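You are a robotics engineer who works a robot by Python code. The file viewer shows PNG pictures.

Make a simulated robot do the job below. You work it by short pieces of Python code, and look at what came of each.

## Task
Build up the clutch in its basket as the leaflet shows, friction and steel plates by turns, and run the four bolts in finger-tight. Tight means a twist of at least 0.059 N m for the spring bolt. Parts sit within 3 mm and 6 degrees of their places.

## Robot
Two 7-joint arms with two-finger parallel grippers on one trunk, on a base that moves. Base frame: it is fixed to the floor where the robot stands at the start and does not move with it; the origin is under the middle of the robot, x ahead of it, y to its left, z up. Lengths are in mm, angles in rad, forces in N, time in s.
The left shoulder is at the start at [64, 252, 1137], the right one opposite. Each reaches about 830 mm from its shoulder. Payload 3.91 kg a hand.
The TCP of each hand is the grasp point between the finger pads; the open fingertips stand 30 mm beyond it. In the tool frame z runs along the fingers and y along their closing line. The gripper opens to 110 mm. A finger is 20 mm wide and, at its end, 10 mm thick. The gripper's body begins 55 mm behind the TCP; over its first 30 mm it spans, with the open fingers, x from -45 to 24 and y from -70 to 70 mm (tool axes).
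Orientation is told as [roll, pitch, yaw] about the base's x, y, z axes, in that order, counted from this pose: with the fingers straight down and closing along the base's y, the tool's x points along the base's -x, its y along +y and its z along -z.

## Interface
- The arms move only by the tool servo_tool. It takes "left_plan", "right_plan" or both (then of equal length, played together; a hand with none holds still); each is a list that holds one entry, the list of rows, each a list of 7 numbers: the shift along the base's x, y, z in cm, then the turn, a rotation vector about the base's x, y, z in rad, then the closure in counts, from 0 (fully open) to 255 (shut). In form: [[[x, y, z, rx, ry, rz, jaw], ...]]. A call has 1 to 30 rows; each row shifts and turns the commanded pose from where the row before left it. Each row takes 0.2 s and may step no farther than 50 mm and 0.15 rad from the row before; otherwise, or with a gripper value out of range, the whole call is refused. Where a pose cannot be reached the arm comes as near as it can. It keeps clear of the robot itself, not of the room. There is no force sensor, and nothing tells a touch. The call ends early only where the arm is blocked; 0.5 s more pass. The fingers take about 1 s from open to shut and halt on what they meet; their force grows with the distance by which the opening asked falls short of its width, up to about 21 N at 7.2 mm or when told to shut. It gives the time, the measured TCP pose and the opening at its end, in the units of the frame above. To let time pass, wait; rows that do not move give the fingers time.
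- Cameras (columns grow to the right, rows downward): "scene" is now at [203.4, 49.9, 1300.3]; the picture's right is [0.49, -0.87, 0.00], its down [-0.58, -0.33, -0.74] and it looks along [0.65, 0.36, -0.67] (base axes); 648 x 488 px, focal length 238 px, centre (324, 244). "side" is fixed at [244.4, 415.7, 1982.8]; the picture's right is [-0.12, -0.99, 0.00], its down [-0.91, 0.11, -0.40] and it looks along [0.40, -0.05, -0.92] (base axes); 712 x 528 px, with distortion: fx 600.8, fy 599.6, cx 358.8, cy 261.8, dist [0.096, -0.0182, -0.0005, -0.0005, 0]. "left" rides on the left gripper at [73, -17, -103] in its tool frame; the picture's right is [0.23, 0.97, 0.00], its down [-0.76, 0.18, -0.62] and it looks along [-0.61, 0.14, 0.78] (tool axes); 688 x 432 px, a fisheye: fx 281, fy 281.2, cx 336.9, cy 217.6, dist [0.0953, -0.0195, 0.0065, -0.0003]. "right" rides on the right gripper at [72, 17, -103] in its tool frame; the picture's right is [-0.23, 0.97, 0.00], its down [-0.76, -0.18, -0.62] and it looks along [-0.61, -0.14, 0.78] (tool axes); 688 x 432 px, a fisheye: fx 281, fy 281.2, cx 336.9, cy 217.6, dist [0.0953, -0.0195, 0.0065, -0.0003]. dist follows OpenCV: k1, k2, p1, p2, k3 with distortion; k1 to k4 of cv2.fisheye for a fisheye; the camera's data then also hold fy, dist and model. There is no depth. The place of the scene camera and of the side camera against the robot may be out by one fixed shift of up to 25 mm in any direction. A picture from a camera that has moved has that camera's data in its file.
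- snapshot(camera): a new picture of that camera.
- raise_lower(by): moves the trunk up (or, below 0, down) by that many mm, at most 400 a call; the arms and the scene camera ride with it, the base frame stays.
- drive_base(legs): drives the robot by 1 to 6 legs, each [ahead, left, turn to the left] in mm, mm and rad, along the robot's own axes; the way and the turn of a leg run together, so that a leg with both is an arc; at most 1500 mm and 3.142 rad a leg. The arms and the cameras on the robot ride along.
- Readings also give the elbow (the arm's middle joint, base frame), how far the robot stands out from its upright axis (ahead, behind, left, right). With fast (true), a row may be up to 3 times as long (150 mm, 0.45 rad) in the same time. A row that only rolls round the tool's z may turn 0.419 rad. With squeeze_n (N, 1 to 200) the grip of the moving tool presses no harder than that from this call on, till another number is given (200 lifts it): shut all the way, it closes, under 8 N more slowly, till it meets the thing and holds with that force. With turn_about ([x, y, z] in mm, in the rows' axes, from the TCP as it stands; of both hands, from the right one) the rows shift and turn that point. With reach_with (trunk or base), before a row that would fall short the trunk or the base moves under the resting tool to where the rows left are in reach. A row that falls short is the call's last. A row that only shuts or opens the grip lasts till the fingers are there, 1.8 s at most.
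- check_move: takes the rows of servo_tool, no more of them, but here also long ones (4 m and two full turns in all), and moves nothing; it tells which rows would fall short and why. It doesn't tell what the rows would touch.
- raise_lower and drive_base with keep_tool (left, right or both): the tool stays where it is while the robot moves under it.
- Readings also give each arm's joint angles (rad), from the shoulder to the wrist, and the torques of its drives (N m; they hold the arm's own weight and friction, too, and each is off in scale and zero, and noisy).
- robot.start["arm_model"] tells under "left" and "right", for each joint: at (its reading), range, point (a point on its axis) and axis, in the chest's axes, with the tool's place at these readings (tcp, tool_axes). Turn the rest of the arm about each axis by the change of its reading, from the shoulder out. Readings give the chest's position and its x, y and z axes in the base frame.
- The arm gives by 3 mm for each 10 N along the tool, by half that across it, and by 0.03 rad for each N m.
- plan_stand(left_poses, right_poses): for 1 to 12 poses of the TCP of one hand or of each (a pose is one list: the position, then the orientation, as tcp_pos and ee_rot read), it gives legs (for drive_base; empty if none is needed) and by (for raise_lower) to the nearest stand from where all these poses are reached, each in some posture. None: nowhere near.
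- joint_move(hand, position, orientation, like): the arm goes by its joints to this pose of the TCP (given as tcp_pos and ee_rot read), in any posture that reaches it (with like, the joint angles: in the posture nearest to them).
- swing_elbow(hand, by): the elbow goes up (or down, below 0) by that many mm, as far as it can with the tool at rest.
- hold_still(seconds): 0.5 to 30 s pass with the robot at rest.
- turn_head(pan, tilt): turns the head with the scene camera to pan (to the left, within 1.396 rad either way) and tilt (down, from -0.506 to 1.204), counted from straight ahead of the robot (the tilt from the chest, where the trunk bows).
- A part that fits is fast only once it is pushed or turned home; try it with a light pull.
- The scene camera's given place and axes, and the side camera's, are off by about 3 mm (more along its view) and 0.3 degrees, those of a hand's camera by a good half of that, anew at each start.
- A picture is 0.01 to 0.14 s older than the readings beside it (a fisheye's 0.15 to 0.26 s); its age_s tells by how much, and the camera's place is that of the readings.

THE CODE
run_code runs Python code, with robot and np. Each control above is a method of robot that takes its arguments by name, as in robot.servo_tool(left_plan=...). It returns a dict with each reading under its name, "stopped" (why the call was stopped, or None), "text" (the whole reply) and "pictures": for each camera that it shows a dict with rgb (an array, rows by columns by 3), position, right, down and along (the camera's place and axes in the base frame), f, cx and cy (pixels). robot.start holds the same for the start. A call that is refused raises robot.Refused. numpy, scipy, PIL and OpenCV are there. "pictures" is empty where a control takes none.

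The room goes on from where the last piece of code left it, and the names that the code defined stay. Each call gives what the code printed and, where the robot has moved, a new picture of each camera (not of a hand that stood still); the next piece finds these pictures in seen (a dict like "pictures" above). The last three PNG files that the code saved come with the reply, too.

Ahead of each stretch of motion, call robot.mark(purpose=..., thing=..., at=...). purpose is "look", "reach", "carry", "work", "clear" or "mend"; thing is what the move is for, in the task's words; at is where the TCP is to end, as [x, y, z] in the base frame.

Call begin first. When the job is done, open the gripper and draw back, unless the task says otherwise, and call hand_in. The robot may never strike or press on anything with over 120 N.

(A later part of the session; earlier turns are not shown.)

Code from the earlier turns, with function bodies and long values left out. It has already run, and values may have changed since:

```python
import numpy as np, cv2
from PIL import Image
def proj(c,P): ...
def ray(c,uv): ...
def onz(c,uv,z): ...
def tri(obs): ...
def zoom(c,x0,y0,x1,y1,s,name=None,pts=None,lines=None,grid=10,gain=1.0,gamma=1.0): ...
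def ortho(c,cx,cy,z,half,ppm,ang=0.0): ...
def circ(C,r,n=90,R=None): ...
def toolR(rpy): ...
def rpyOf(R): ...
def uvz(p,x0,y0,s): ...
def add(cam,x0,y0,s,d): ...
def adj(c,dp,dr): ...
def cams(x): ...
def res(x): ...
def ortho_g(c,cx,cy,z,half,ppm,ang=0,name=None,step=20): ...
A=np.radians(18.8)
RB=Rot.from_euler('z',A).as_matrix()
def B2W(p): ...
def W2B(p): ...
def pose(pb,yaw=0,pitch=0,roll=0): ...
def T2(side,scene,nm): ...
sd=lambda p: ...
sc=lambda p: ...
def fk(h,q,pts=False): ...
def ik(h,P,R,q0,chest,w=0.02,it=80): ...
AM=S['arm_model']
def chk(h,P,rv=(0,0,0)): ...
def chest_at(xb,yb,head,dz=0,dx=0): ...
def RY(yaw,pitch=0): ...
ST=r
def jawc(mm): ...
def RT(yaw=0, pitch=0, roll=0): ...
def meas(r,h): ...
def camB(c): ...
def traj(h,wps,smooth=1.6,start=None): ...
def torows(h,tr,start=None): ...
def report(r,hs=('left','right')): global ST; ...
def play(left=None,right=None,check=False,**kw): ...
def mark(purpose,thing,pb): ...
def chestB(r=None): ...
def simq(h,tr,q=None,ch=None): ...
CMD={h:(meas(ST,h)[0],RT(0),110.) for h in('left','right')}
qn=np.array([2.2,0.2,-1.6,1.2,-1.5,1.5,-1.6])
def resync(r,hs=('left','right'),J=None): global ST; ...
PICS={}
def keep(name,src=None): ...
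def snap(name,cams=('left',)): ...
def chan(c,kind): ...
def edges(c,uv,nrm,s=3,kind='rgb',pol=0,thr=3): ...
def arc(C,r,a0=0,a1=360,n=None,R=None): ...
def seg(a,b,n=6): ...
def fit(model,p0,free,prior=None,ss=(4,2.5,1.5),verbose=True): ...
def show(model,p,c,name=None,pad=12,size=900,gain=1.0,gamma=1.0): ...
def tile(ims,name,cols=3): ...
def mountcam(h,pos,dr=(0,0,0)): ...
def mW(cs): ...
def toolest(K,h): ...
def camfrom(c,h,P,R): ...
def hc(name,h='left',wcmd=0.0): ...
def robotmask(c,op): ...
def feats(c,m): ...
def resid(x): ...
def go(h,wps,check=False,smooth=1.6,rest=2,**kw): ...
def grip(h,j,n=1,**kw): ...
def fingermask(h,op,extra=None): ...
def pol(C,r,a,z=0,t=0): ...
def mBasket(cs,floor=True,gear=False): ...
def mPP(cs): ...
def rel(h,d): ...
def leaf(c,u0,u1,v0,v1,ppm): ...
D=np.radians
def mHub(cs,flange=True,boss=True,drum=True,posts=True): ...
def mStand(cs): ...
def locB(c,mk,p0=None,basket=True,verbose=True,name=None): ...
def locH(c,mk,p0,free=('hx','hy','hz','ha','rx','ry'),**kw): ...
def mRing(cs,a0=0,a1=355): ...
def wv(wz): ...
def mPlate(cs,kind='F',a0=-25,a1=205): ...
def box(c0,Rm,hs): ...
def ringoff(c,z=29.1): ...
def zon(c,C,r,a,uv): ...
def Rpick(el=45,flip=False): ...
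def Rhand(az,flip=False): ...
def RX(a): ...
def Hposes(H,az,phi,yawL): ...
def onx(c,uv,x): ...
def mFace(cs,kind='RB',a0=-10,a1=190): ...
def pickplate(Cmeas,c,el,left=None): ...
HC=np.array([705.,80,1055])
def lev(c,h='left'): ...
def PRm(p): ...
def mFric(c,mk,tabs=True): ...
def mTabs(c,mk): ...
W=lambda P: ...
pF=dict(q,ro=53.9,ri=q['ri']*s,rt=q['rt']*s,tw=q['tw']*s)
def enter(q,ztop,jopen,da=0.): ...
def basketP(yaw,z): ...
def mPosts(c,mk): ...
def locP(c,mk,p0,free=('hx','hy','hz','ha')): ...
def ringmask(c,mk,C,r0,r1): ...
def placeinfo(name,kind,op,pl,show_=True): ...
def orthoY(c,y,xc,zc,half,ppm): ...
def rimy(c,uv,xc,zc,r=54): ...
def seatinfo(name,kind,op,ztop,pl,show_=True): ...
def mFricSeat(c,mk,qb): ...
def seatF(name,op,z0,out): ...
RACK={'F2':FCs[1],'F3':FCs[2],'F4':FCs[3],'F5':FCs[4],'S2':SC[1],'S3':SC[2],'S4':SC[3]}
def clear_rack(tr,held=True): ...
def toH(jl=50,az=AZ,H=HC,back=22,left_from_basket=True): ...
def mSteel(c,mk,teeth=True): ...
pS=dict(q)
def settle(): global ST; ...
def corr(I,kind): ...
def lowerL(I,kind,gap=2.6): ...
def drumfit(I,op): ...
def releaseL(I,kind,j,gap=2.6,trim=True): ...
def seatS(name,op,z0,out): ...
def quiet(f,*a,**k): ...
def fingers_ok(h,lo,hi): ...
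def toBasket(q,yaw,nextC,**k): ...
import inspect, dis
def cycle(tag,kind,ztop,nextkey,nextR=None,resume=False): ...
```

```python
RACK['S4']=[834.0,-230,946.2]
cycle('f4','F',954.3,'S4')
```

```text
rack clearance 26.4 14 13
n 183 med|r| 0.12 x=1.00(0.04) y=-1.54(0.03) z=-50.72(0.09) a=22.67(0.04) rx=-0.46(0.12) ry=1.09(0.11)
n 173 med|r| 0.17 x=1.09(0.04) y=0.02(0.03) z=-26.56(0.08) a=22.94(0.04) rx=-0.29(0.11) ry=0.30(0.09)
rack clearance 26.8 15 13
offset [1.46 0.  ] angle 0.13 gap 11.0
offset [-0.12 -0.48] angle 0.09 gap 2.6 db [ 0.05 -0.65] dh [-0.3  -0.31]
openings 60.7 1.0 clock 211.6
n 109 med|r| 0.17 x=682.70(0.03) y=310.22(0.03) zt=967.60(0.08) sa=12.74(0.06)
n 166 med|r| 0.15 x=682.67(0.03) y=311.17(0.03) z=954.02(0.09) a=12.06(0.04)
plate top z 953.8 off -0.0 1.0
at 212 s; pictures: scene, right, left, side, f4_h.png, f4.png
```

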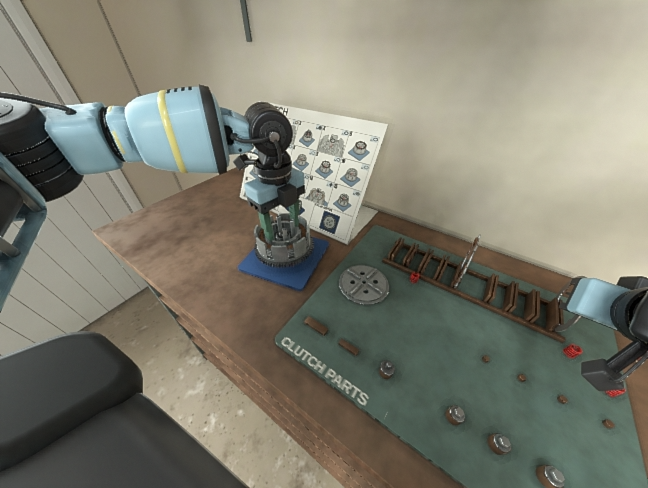

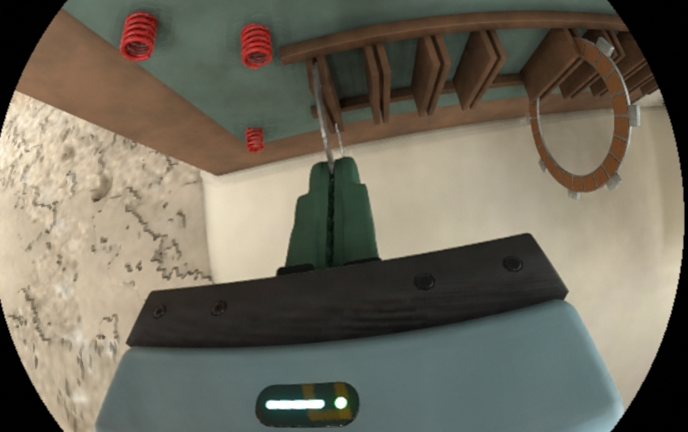

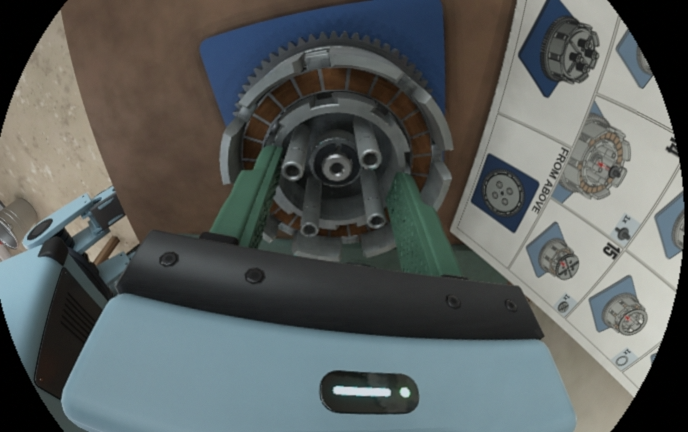

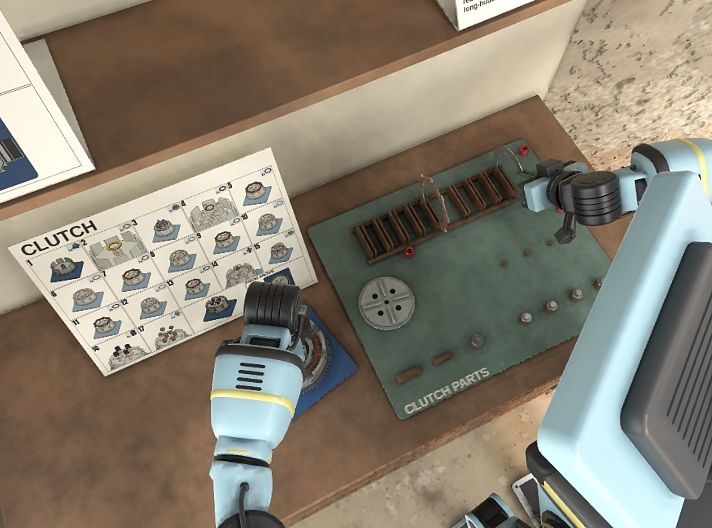

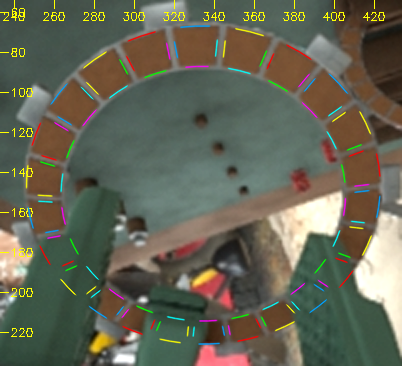

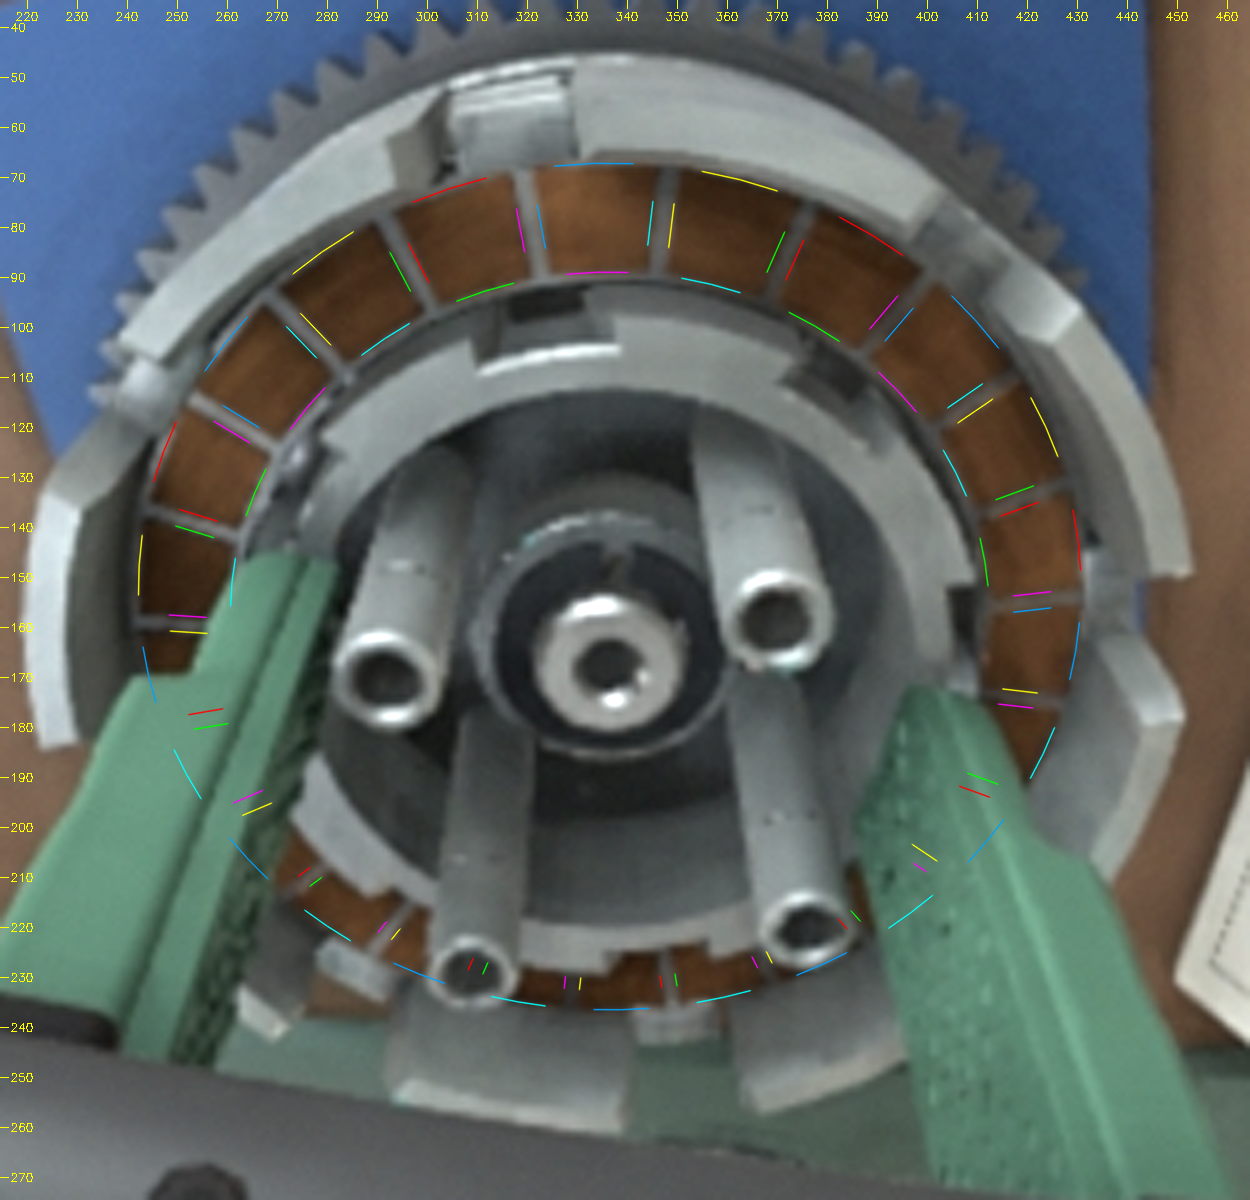

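```python
cycle('s4','S',955.6,'F5')
```

```text
rack clearance 33.3 15 14
n 122 med|r| 0.22 x=-1.17(0.05) y=0.43(0.04) z=-52.07(0.11) a=0.09(0.07) rx=-0.97(0.17) ry=-0.04(0.16)
n 114 med|r| 0.27 x=0.46(0.04) y=0.00(0.03) z=-27.12(0.10) a=0.26(0.06) rx=-0.19(0.15) ry=0.41(0.11)
rack clearance 23.6 17 13
offset [ 0.78 -0.31] angle -0.52 gap 11.5
offset [0.4  0.39] angle -0.12 gap 2.4 db [0.52 0.17] dh [0.29 0.6 ]
openings 55.3 2.0 clock 229.7
n 99 med|r| 0.11 x=682.15(0.03) y=309.08(0.03) zt=967.69(0.09) sa=12.82(0.06)
at 230 s; pictures: scene, right, left, side, s4_h.png, s4.png
```

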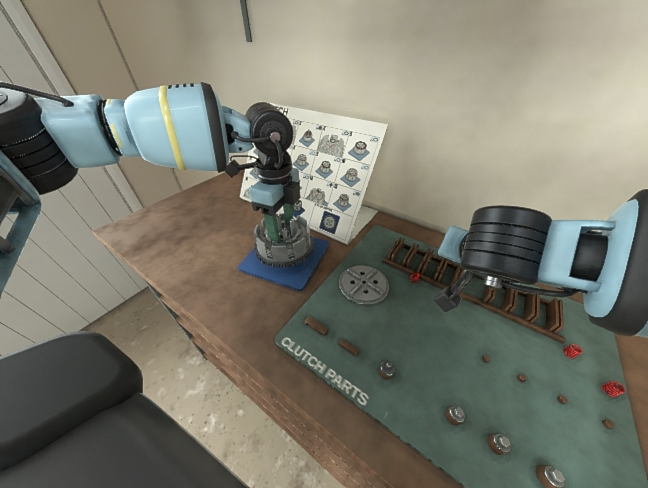

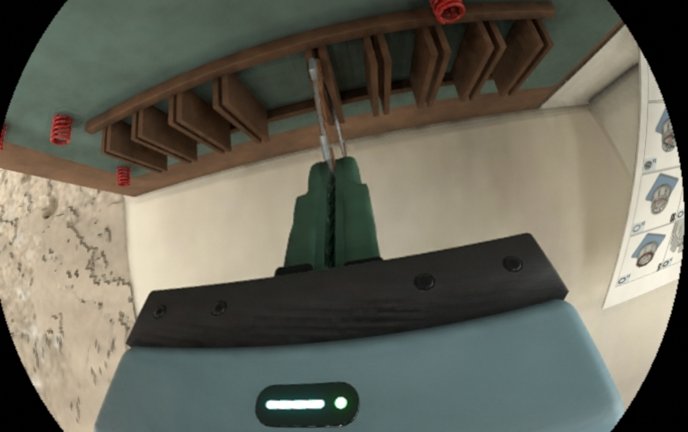

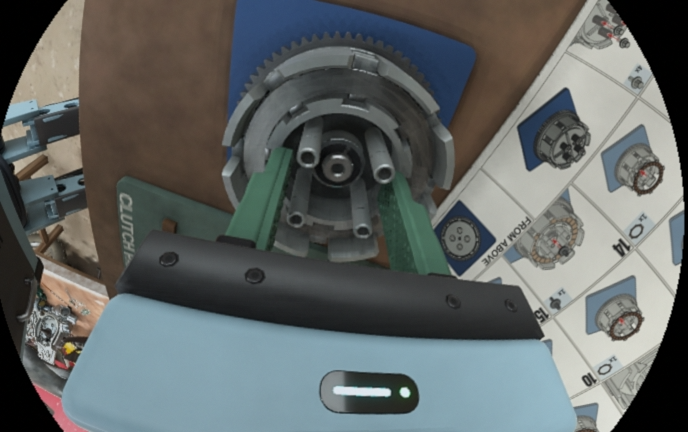

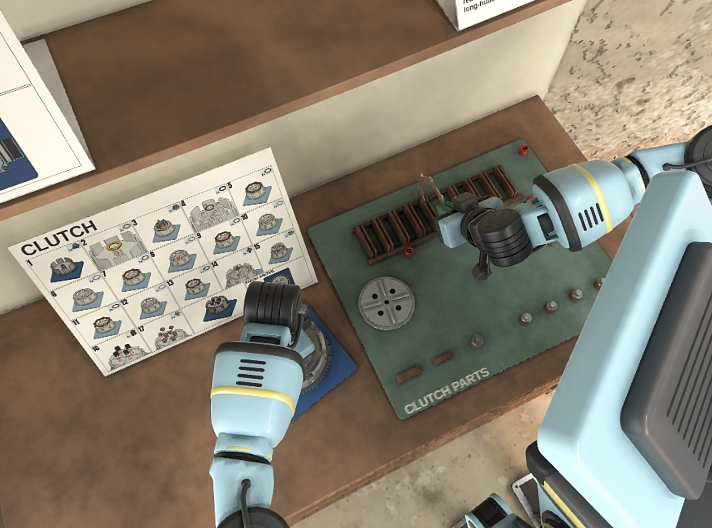

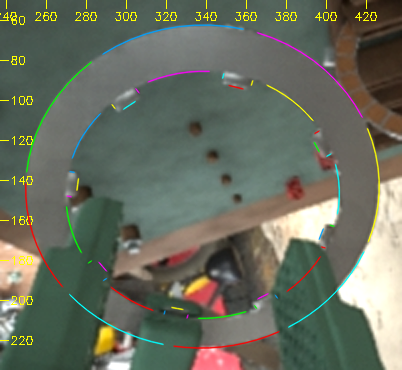

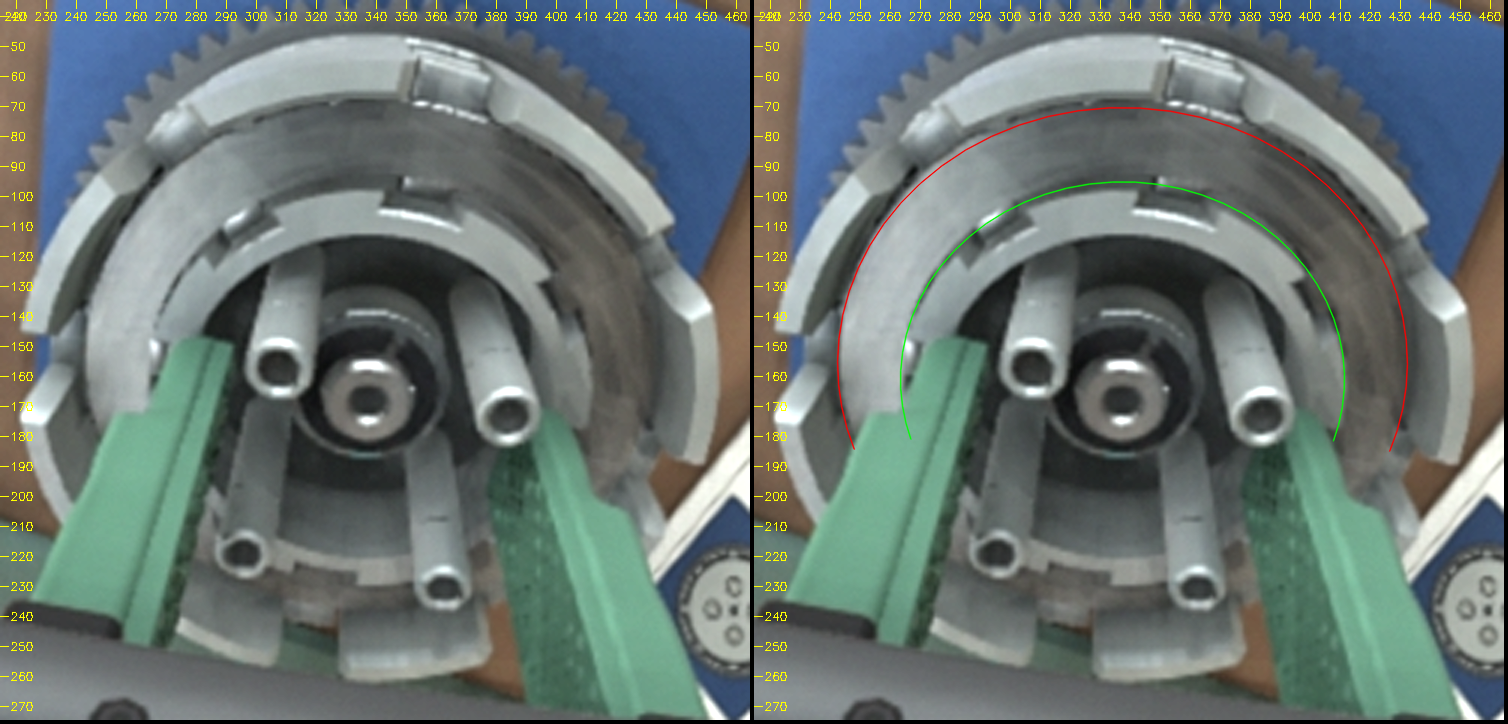

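```python
print({k:v for k,v in ST.items() if k not in('pictures','text')})
print(list(PICS.keys()))
print(CMD)
out=ik('left',np.array([682.5,311,1000.]),RT(D(280)),np.array(ST['left_joints']) if 'left_joints' in ST else qn,chestB(ST)) if False else None
import dis
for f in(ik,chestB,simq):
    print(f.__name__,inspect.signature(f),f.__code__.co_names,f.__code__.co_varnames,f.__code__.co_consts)
```

```text
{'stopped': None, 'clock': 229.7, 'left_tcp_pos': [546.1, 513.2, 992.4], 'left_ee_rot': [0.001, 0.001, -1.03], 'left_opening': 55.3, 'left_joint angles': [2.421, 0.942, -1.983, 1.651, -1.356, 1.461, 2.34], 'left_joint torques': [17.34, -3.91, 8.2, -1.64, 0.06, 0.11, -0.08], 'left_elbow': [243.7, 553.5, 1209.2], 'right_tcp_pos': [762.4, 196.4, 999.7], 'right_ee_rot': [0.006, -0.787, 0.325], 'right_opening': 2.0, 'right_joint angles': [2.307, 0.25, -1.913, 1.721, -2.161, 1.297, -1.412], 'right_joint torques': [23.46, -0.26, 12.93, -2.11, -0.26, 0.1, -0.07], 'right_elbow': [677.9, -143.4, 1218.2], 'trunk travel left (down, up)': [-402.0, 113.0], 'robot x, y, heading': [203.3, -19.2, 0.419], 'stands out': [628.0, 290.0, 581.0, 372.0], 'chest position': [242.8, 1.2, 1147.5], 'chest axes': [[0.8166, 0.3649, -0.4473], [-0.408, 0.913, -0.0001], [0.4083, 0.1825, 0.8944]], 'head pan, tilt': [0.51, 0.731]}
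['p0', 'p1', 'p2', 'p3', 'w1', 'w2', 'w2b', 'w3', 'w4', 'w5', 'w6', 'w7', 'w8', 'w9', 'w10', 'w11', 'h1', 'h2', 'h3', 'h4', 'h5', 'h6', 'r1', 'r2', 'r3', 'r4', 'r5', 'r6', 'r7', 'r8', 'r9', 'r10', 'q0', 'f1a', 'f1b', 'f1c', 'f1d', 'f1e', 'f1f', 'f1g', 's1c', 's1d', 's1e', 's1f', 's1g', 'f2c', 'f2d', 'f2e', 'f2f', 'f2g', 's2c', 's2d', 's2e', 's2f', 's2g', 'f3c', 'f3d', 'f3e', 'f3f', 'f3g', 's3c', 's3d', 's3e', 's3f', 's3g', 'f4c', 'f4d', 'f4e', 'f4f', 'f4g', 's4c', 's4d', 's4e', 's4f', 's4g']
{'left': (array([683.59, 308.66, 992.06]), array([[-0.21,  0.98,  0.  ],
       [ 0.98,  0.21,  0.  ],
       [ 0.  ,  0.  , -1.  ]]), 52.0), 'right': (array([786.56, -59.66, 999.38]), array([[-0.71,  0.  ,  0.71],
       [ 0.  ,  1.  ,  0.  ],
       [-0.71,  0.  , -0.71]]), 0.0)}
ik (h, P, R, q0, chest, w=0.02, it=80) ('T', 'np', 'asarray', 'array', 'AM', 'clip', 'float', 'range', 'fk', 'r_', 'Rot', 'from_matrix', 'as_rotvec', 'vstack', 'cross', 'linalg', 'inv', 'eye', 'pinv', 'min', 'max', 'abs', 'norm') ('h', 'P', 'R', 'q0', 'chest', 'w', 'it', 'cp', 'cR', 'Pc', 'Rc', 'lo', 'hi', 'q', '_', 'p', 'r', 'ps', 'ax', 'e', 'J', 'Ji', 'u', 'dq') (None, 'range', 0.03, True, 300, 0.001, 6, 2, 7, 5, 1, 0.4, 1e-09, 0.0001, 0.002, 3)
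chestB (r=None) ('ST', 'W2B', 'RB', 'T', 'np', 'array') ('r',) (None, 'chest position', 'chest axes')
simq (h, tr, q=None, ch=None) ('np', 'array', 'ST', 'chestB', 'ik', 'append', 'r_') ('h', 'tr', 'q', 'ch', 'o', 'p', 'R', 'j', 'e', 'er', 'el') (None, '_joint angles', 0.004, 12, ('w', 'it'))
at 230 s; pictures: none, as the robot has not moved
```

```python
def views(P,n=6,hs=('left','right')):
    o=[]
    for k,K in PICS.items():
        for h in hs:
            if h not in K:continue
            try:c=hc(k,h)
            except Exception as e:continue
            v=np.array(P)-c['position'];d=np.linalg.norm(v)
            if v@c['along']<0.3*d:continue
            uv=np.atleast_2d(proj(c,[P]))[0]
            if not(15<uv[0]<673 and 12<uv[1]<420):continue
            if not fingermask(h,30)(uv[None])[0]:continue
            o.append((round(d),k,h,uv.round(),round(np.degrees(np.arcsin(-v[2]/d)))))
    o.sort(key=lambda x:x[0]);return o[:n]
def crop(k,h,P,half=40,s=None,size=480,**kw):
    c=hc(k,h);uv=np.atleast_2d(proj(c,[P]))[0];d=np.linalg.norm(np.array(P)-c['position']);hp=int(max(12,half*281/d))
    x0=int(np.clip(uv[0]-hp,0,688-2*hp));y0=int(np.clip(uv[1]-hp,0,432-2*hp))
    return zoom(c,x0,y0,x0+2*hp,y0+2*hp,s or max(1,int(size/(2*hp))),**kw)
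for nm,P in(('pp',(707.5,107.5,900)),('pusher',(565,-7,920)),('bolt1',(565,-112,910)),('spr1',(780,19,900))):
    V=views(P,8);print(nm);[print('  ',v) for v in V]
V=views((707.5,107.5,900),6);tile([crop(k,h,(707.5,107.5,900),65,size=520,gain=1.3) for d,k,h,uv,e in V],'pp_views.png')
V=views((565,-7,915),6);tile([crop(k,h,(565,-7,912),28,size=520,gain=1.3) for d,k,h,uv,e in V],'pu_views.png')
```

```text
pp
   (210, 'r3', 'left', array([100., 193.]), 36)
   (212, 'r2', 'left', array([102., 191.]), 37)
   (267, 'w10', 'left', array([ 72., 138.]), 38)
   (268, 'w9', 'left', array([ 76., 135.]), 39)
   (279, 'w8', 'left', array([ 87., 128.]), 41)
   (284, 'w7', 'left', array([ 94., 122.]), 42)
   (296, 'f1c', 'right', array([220.,  61.]), 52)
   (296, 'f1d', 'right', array([220.,  62.]), 52)
pusher
   (318, 'w1', 'left', array([650., 182.]), 28)
   (336, 'f1d', 'left', array([214., 130.]), 33)
   (338, 's1d', 'left', array([215., 129.]), 33)
   (338, 'f2d', 'left', array([213., 132.]), 33)
   (338, 's2d', 'left', array([214., 129.]), 33)
   (338, 'f3d', 'left', array([215., 133.]), 33)
   (338, 's3d', 'left', array([216., 127.]), 34)
   (339, 'f4d', 'left', array([214., 130.]), 34)
bolt1
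   (202, 'h2', 'left', array([562., 188.]), 38)
   (207, 'w4', 'left', array([619., 169.]), 33)
   (207, 'w5', 'left', array([615., 171.]), 33)
   (208, 'w2', 'left', array([620., 168.]), 33)
   (208, 'w2b', 'left', array([620., 168.]), 33)
   (209, 'w3', 'left', array([620., 169.]), 33)
   (237, 'w1', 'left', array([577., 137.]), 42)
   (246, 'h1', 'left', array([513., 145.]), 50)
spr1
   (174, 's1f', 'right', array([249.,  43.]), 43)
   (186, 'f1b', 'right', array([193.,  64.]), 40)
   (189, 'h2', 'left', array([149., 168.]), 45)
   (196, 's2e', 'right', array([316.,  24.]), 45)
   (201, 's1e', 'right', array([264.,  39.]), 44)
   (215, 'f1a', 'right', array([215.,  56.]), 41)
   (238, 'h1', 'left', array([190., 128.]), 56)
   (290, 'f1d', 'left', array([393.,  17.]), 45)
at 230 s; pictures: pp_views.png, pu_views.png
```

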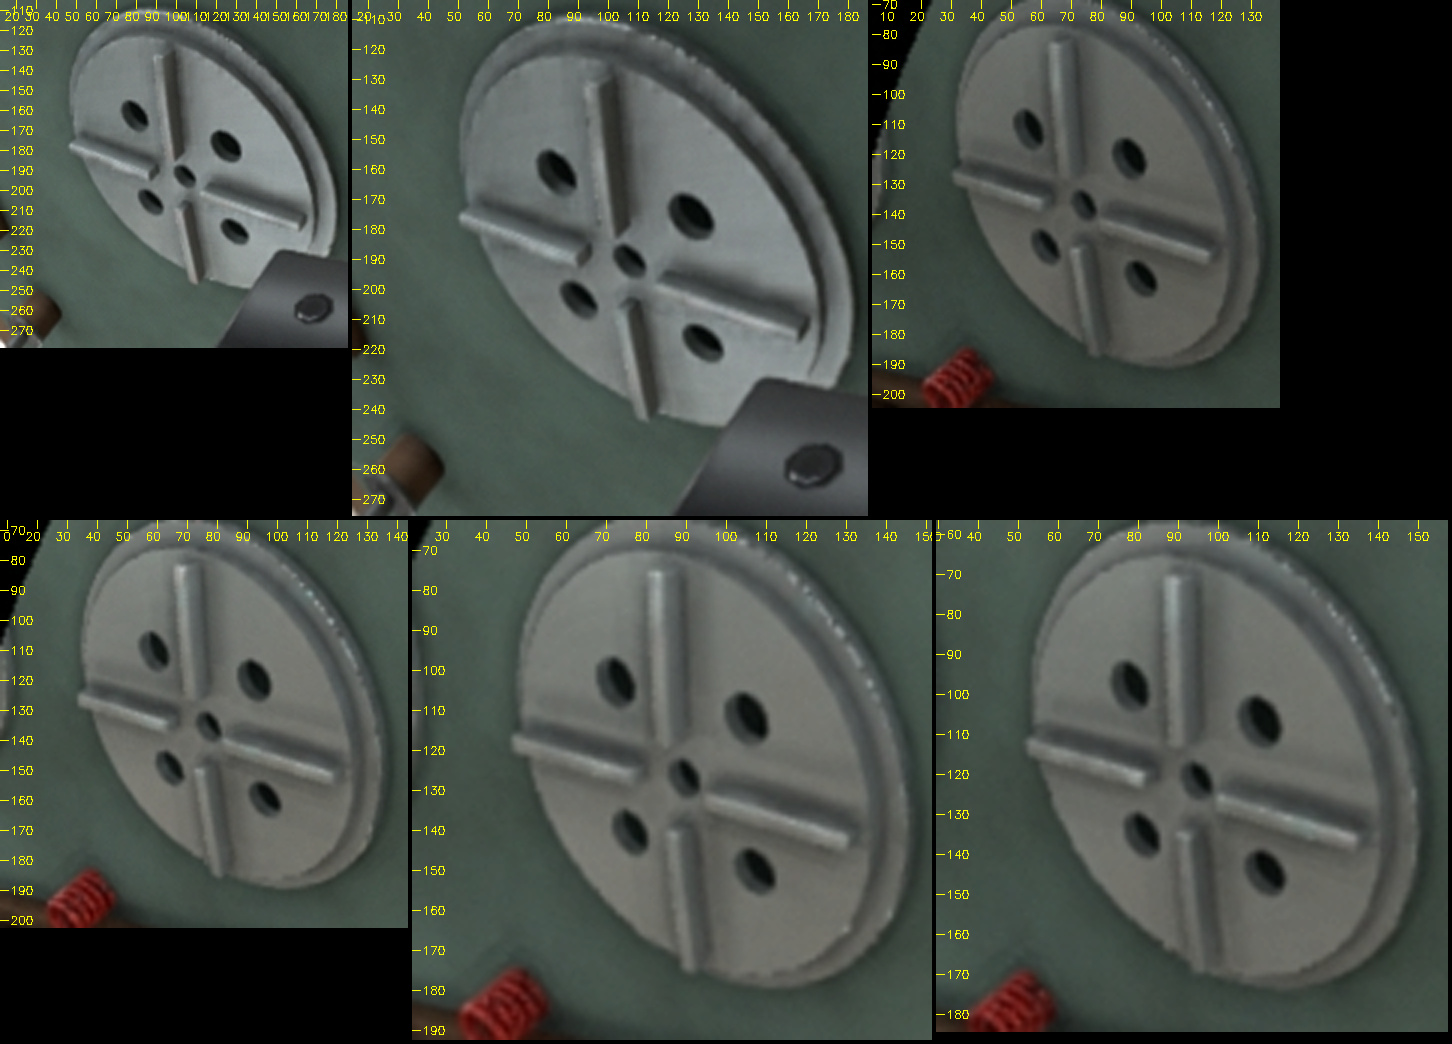

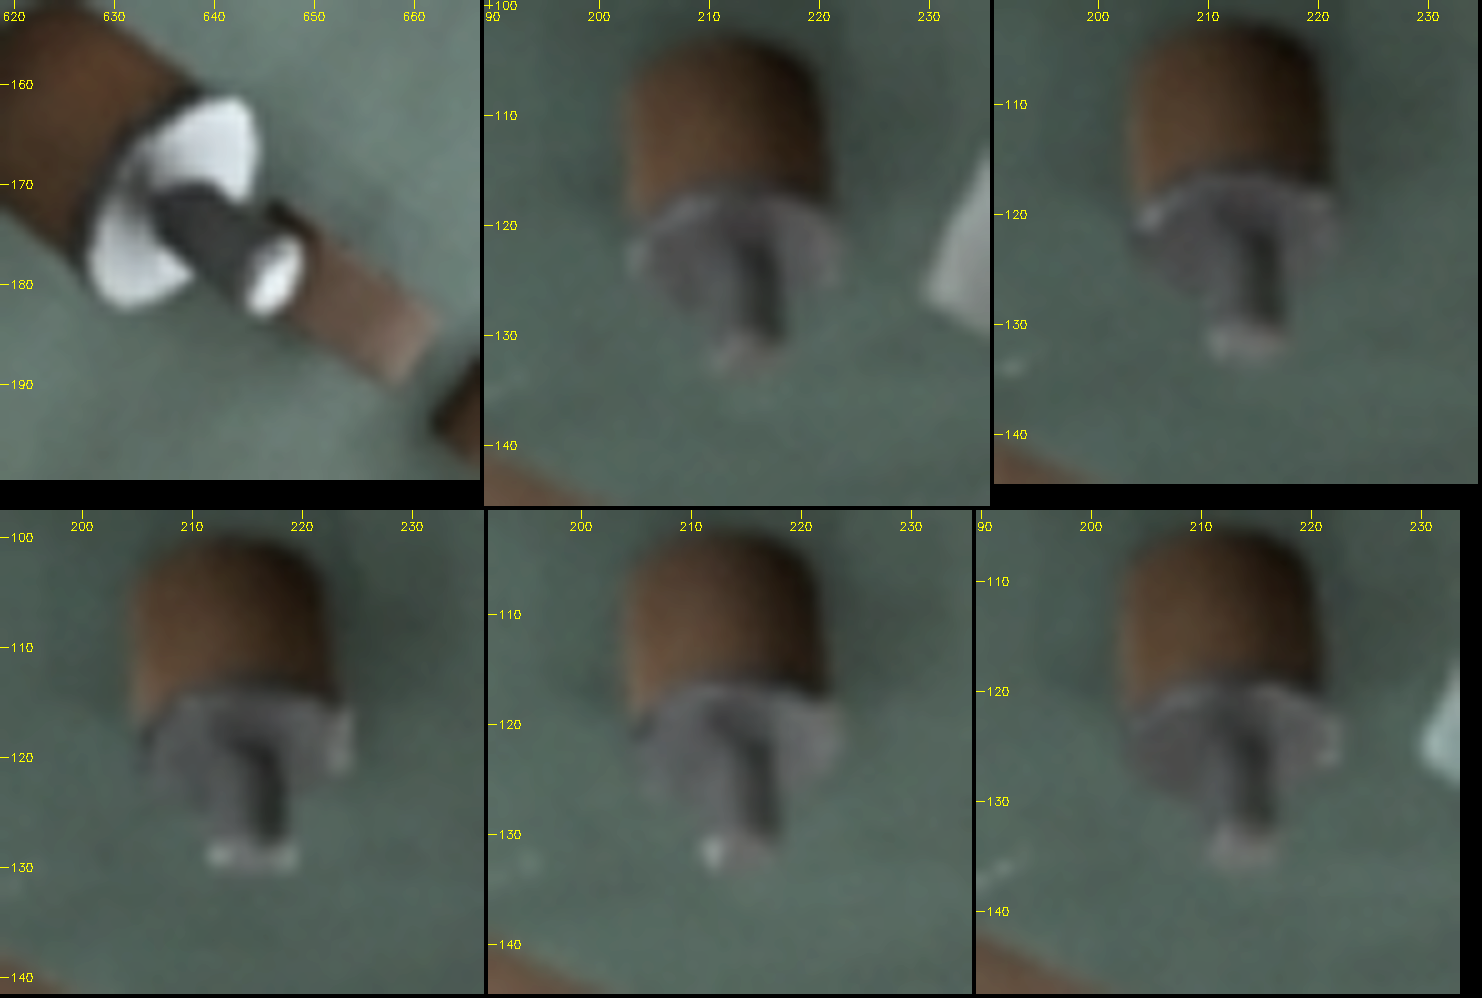

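```python
print(robot.start['stands out'], robot.start['robot x, y, heading'])
print(robot.start['text'][:1500])
ims=[]
for k in['f4g','s4g']:
    c=hc(k);ims.append(zoom(c,0,130,200,432,3,gain=1.4))
tile(ims,'base_l.png')
print([ (k,list(K.keys())) for k,K in list(PICS.items())[:5]])
Image.fromarray(robot.start['pictures']['side']['rgb']).resize((1424,1056),Image.LANCZOS).save('side0.png')
Image.fromarray(robot.start['pictures']['scene']['rgb']).resize((1296,976),Image.LANCZOS).save('scene0.png')
```

```text
[480.0, 291.0, 596.0, 366.0] [-1.6, 0.9, -0.0]
clock: 0.0
left_tcp_pos: [312.6, 299.0, 1231.4]
left_ee_rot: [0.001, 0.001, -0.001]
left_opening: 109.9
left_joint angles: [0.321, 2.152, 0.866, 2.065, -0.724, 1.787, -2.243]
left_joint torques: [7.3, 7.59, 5.17, -4.61, 0.05, 0.1, -0.03]
left_elbow: [112.6, 518.1, 1333.2]
right_tcp_pos: [431.8, -24.8, 1206.4]
right_ee_rot: [0.001, 0.0, 0.001]
right_opening: 109.9
right_joint angles: [2.382, 0.213, -1.204, 1.527, -1.22, 2.002, -1.686]
right_joint torques: [21.57, -0.16, 11.77, -1.84, 0.19, -0.08, -0.02]
right_elbow: [374.7, -294.7, 1257.2]
trunk travel left (down, up): [-400.0, 114.0]
robot x, y, heading: [-1.6, 0.9, -0.0]
stands out: [480.0, 291.0, 596.0, 366.0]
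chest position: [46.5, -0.7, 1146.2]
chest axes: [[0.8926, 0.0, -0.4508], [0.0, 1.0, 0.0], [0.4508, 0.0, 0.8926]]
head pan, tilt: [0.51, 0.731]
[('p0', ['scene', 'right', 'left', 'side']), ('p1', ['scene', 'right', 'left', 'side']), ('p2', []), ('p3', ['scene', 'right', 'left', 'side', 'cmd']), ('w1', ['scene', 'right', 'left', 'side', 'cmd', 'meas'])]
at 230 s; pictures: base_l.png, side0.png, scene0.png
```

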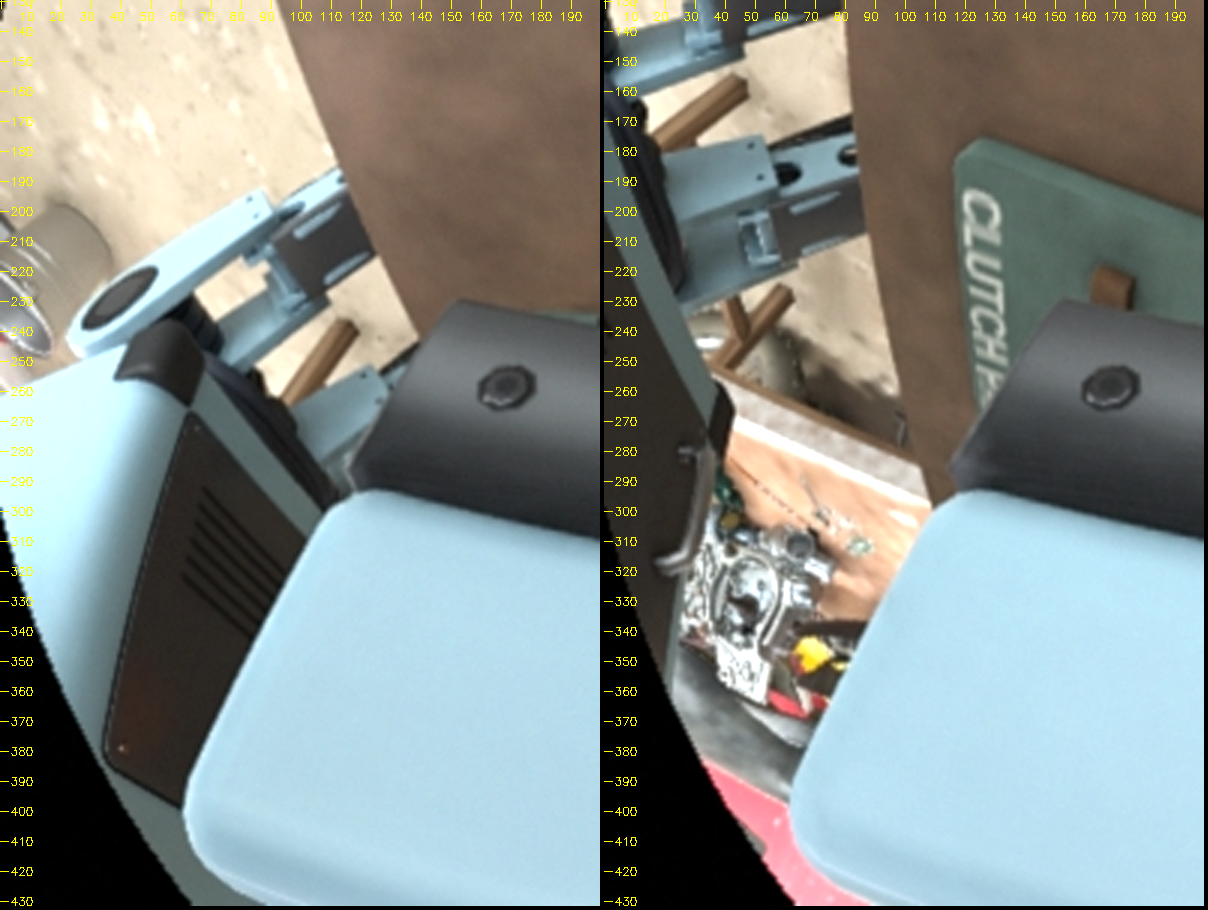

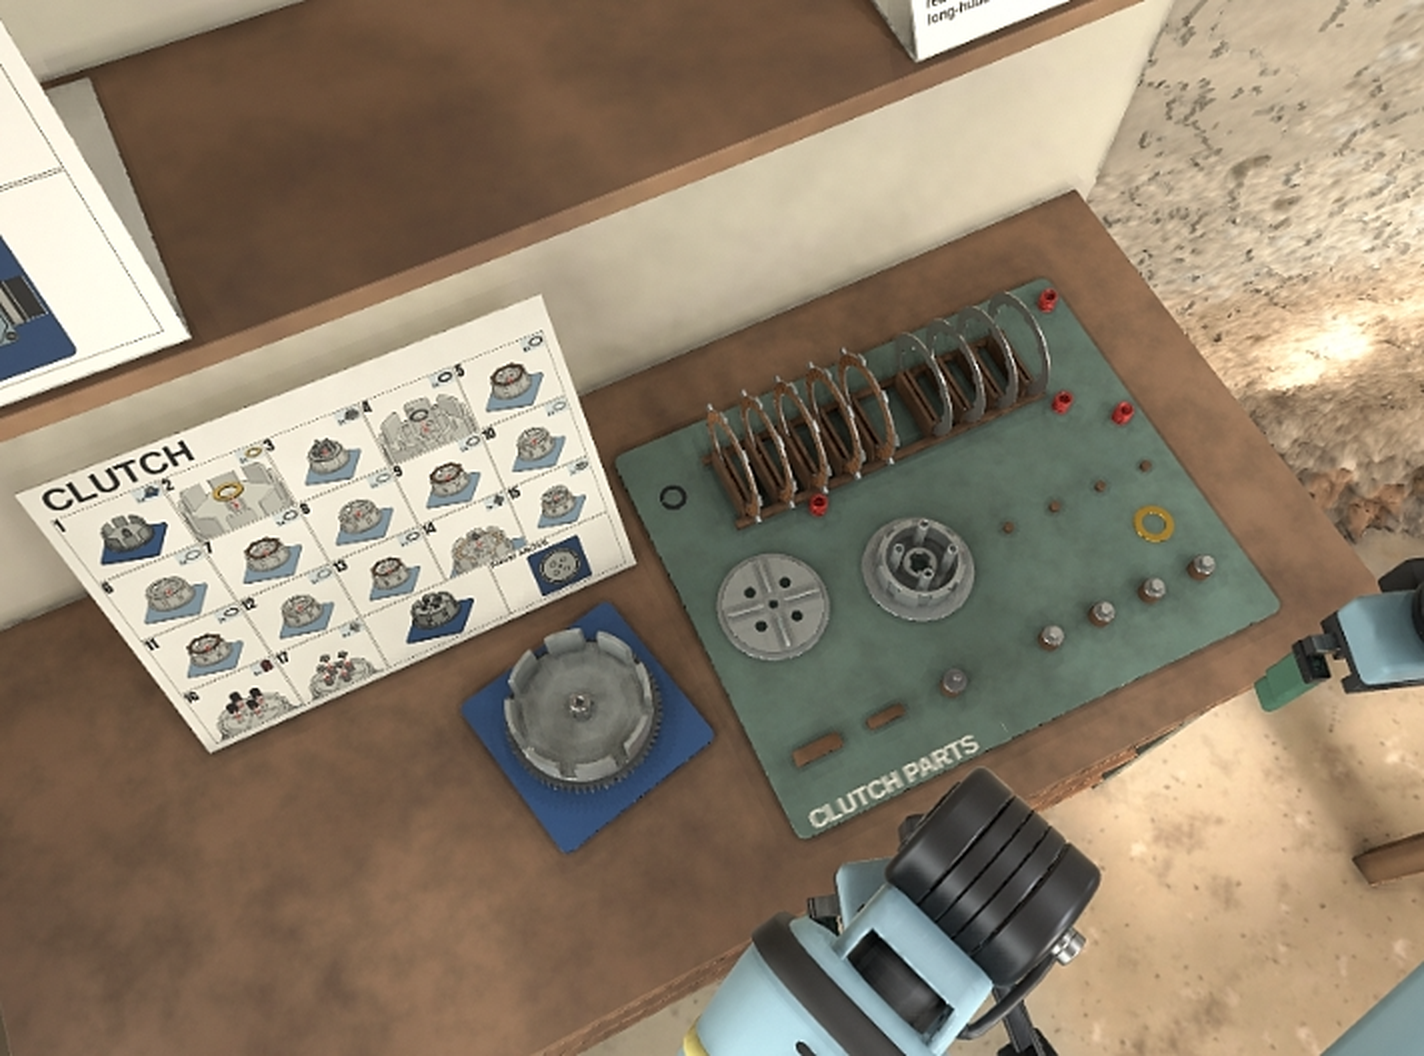

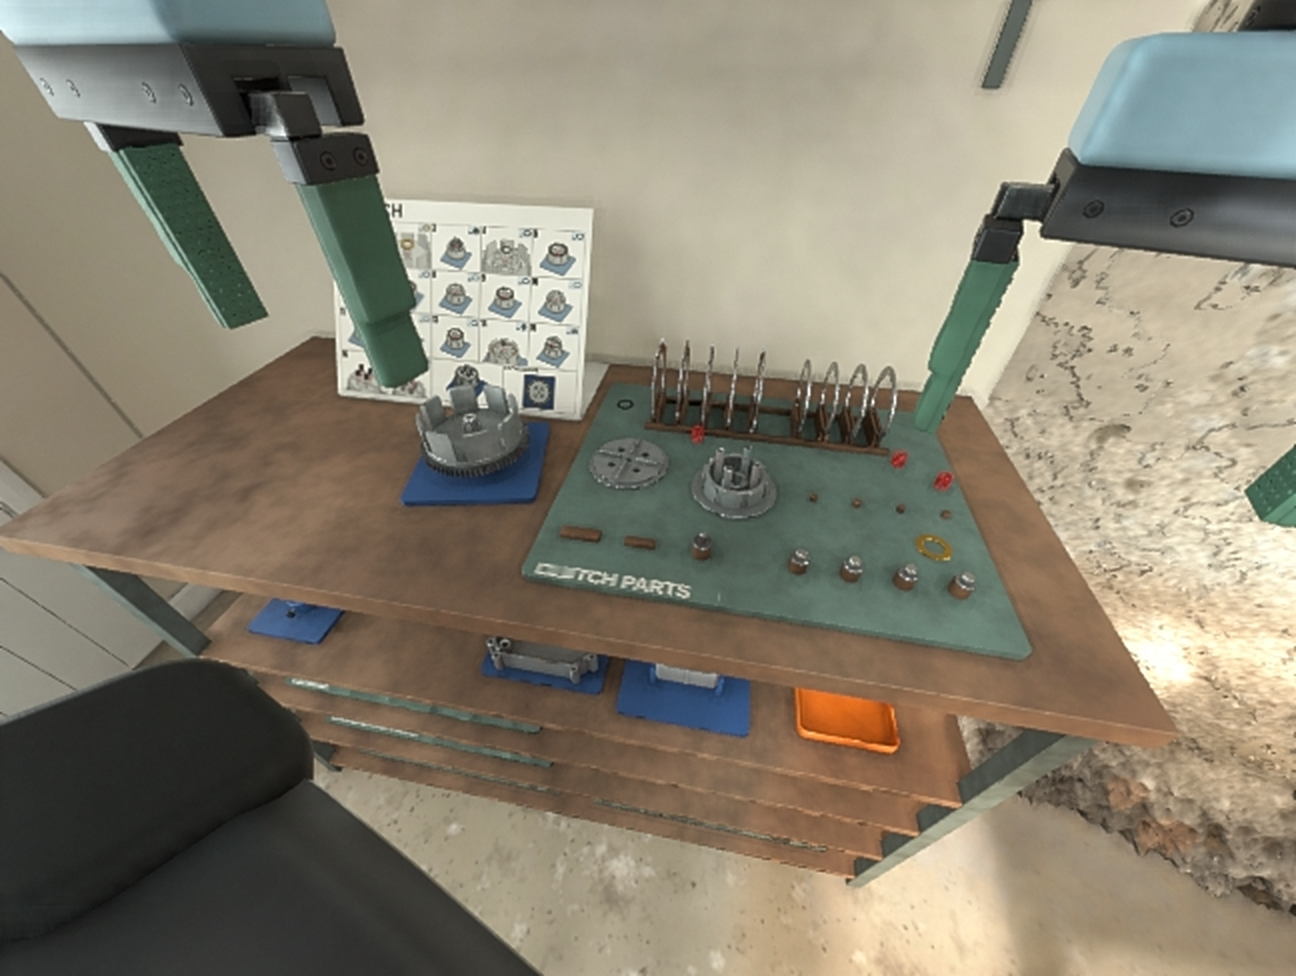

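```python
K=PICS['p0'];print({k:(v if k!='rgb' else v.shape) for k,v in K['side'].items() if k in('position','along','f')})
print(seen['side']['position'])
snap('now0',('side','scene','right','left'))
c=PICS['now0']['side']
xb,yb=W2B([203.3,-19.2,0])[:2];hd=0.419-A;print(xb,yb,hd)
def loc(x,y,z):return np.array([xb+x*np.cos(hd)-y*np.sin(hd),yb+x*np.sin(hd)+y*np.cos(hd),z])
L=[]
for z in(0,250):
    L.append(proj(c,np.array([loc(x,y,z) for x,y in[(0,300),(220,300),(220,150),(220,0),(220,-150),(220,-300),(0,-300)]])))
L.append(proj(c,np.array([[445,y,0] for y in range(-400,500,50)])))
zoom(c,330,330,712,528,4,'b1.png',lines=L,grid=20)
tile([robot.start['pictures']['left']['rgb'],robot.start['pictures']['right']['rgb']],'b2.png',cols=2)
```

```text
{'position': array([ 365.33,  314.76, 1982.8 ]), 'along': array([ 0.36, -0.18, -0.92]), 'f': 600.8}
[ 244.4  415.7 1982.8]
186.26629323309524 -83.69228163458428 0.09087810062506602
at 230 s; pictures: b1.png, b2.png
```

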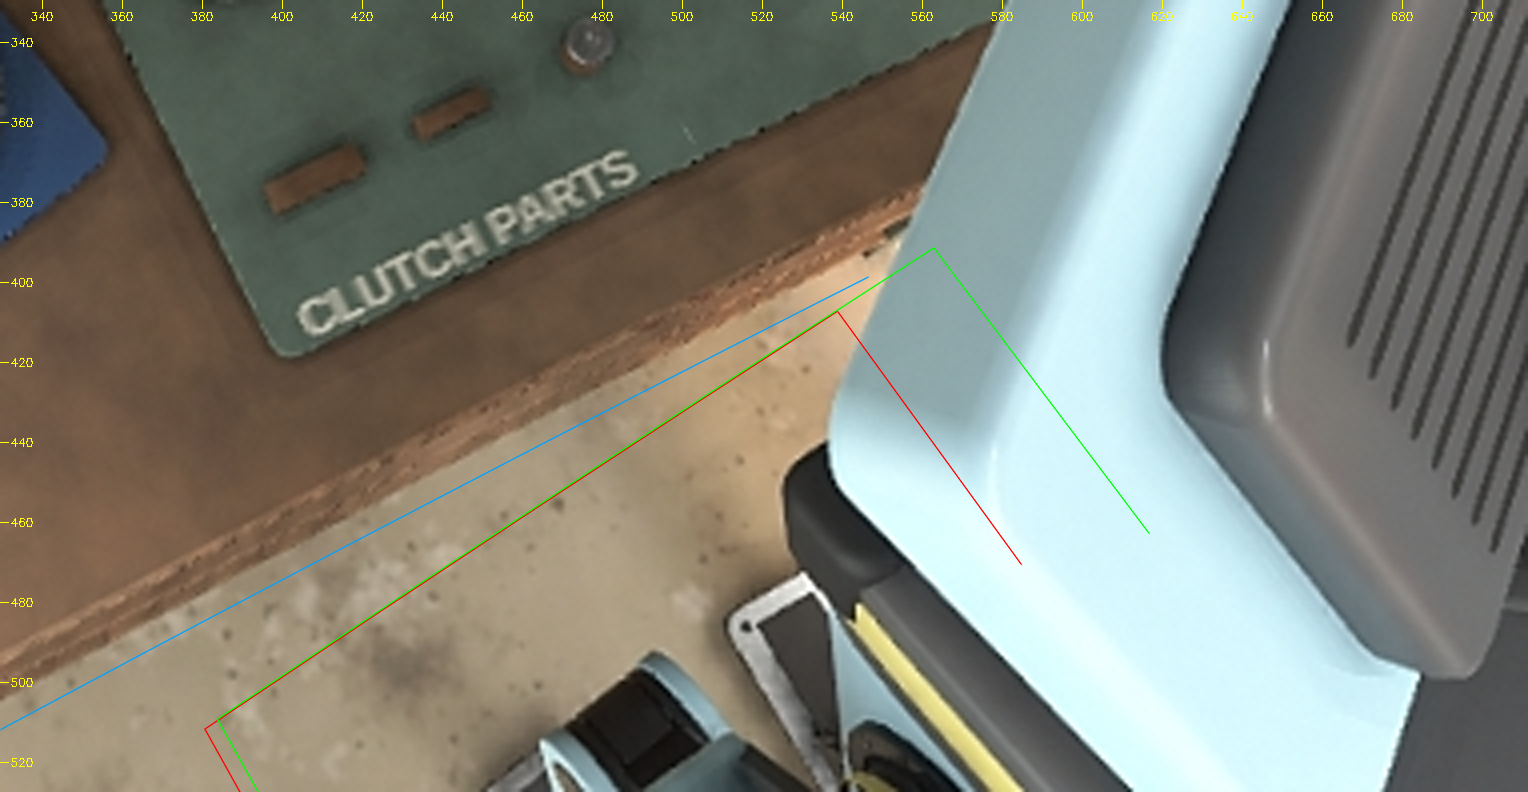

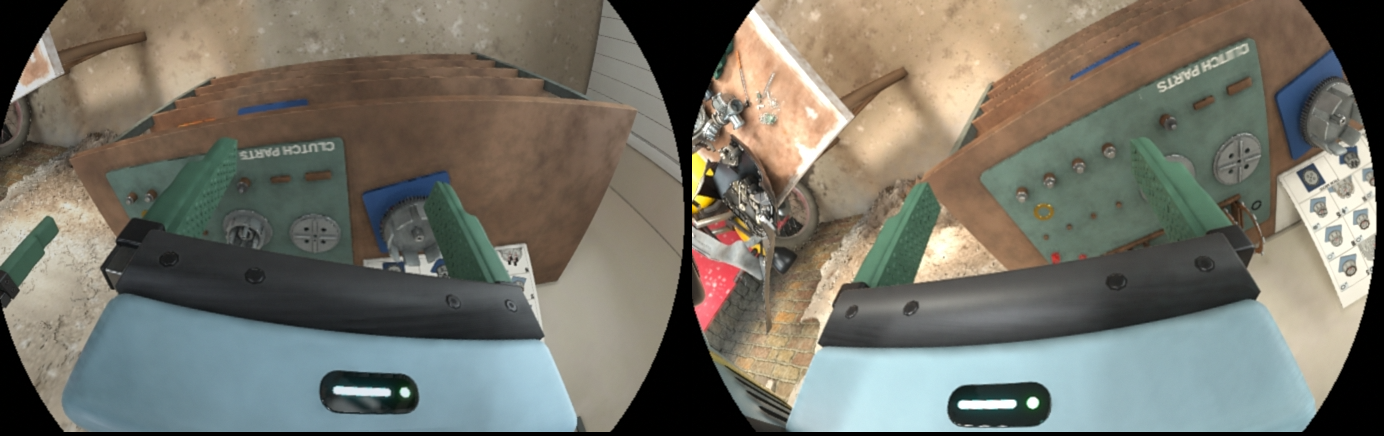

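```python
def toloc(P):d=np.array(P[:2])-[xb,yb];return np.array([d[0]*np.cos(hd)+d[1]*np.sin(hd),-d[0]*np.sin(hd)+d[1]*np.cos(hd)])
for uv in[(448,526),(470,508),(494,490),(505,495),(510,480),(525,445),(538,420),(520,520)]:
    print(uv,[toloc(np.atleast_2d(onz(c,np.array([uv],float),z))[0]).round() for z in(0,250,500,800)])
def chB(x,y,h):
    p,R=chest_at(x,y,h);return (W2B(p),RB.T@R)
print(chestB(),chB(xb,yb,hd))
q0=np.array(ST['left_joint angles'])
o=ik('left',np.array([682.5,311,1000.]),RT(D(280)),q0,chestB());print(o)
print(AM['left'] if 'left' in AM else AM.keys())
```

```text
(448, 526) [array([ 85., 148.]), array([102., 178.]), array([118., 207.]), array([137., 242.])]
(470, 508) [array([91., 64.]), array([107., 104.]), array([122., 144.]), array([141., 192.])]
(494, 490) [array([ 95., -28.]), array([110.,  23.]), array([125.,  75.]), array([143., 137.])]
(505, 495) [array([ 67., -48.]), array([86.,  6.]), array([104.,  60.]), array([127., 125.])]
(510, 480) [array([ 93., -87.]), array([108., -28.]), array([124.,  31.]), array([142., 102.])]
(525, 445) [array([ 151., -190.]), array([ 159., -118.]), array([167., -46.]), array([176.,  40.])]
(538, 420) [array([ 190., -273.]), array([ 193., -190.]), array([ 196., -108.]), array([200.,  -9.])]
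(520, 520) [array([-10., -45.]), array([19.,  9.]), array([47., 62.]), array([ 81., 127.])]
(array([ 230.23,  -77.11, 1147.5 ]), array([[ 0.89, -0.09,  0.45],
       [ 0.08,  1.  ,  0.04],
       [-0.45, -0.  ,  0.89]])) (array([ 234.31,  -80.92, 1146.2 ]), array([[ 0.89, -0.09,  0.45],
       [ 0.08,  1.  ,  0.04],
       [-0.45,  0.  ,  0.89]]))
(array([ 2.23,  0.97, -1.69,  1.64, -1.46,  1.6 ,  2.32]), np.float64(0.0003838937147170143), np.float64(1.1345692898638105e-06), array([ 408.36,  452.16, 1176.05]))
{'at': [0.32079, 2.15147, 0.86603, 2.06438, -0.72449, 1.78652, -2.24292], 'range': [[-1.15192, 2.96706], [-0.40143, 2.56563], [-2.56563, 2.56563], [0.03491, 2.51327], [-2.86234, 2.86234], [-2.00713, 2.00713], [-3.00197, 3.00197]], 'point': [[20.0, 182.0, 0.0], [20.0, 252.0, 0.0], [2.7, 335.5, 52.0], [-25.1, 517.7, 197.5], [20.1, 458.7, 268.5], [113.3, 299.1, 365.8], [138.1, 299.1, 316.7]], 'axis': [[0.0, -1.0, 0.0], [0.949, 0.0, 0.3153], [0.173, -0.8361, -0.5206], [0.8937, 0.3554, -0.2738], [-0.4465, 0.7642, -0.4654], [0.6983, 0.6228, 0.3528], [-0.4509, 0.0, 0.8926]], 'slides': [False, False, False, False, False, False, False], 'tcp': [199.0, 299.1, 196.2], 'tool_axes': [[-0.8926, -0.0003, -0.4509], [-0.0002, 1.0, -0.0001], [0.4509, 0.0, -0.8926]]}
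at 230 s; pictures: none, as the robot has not moved
```

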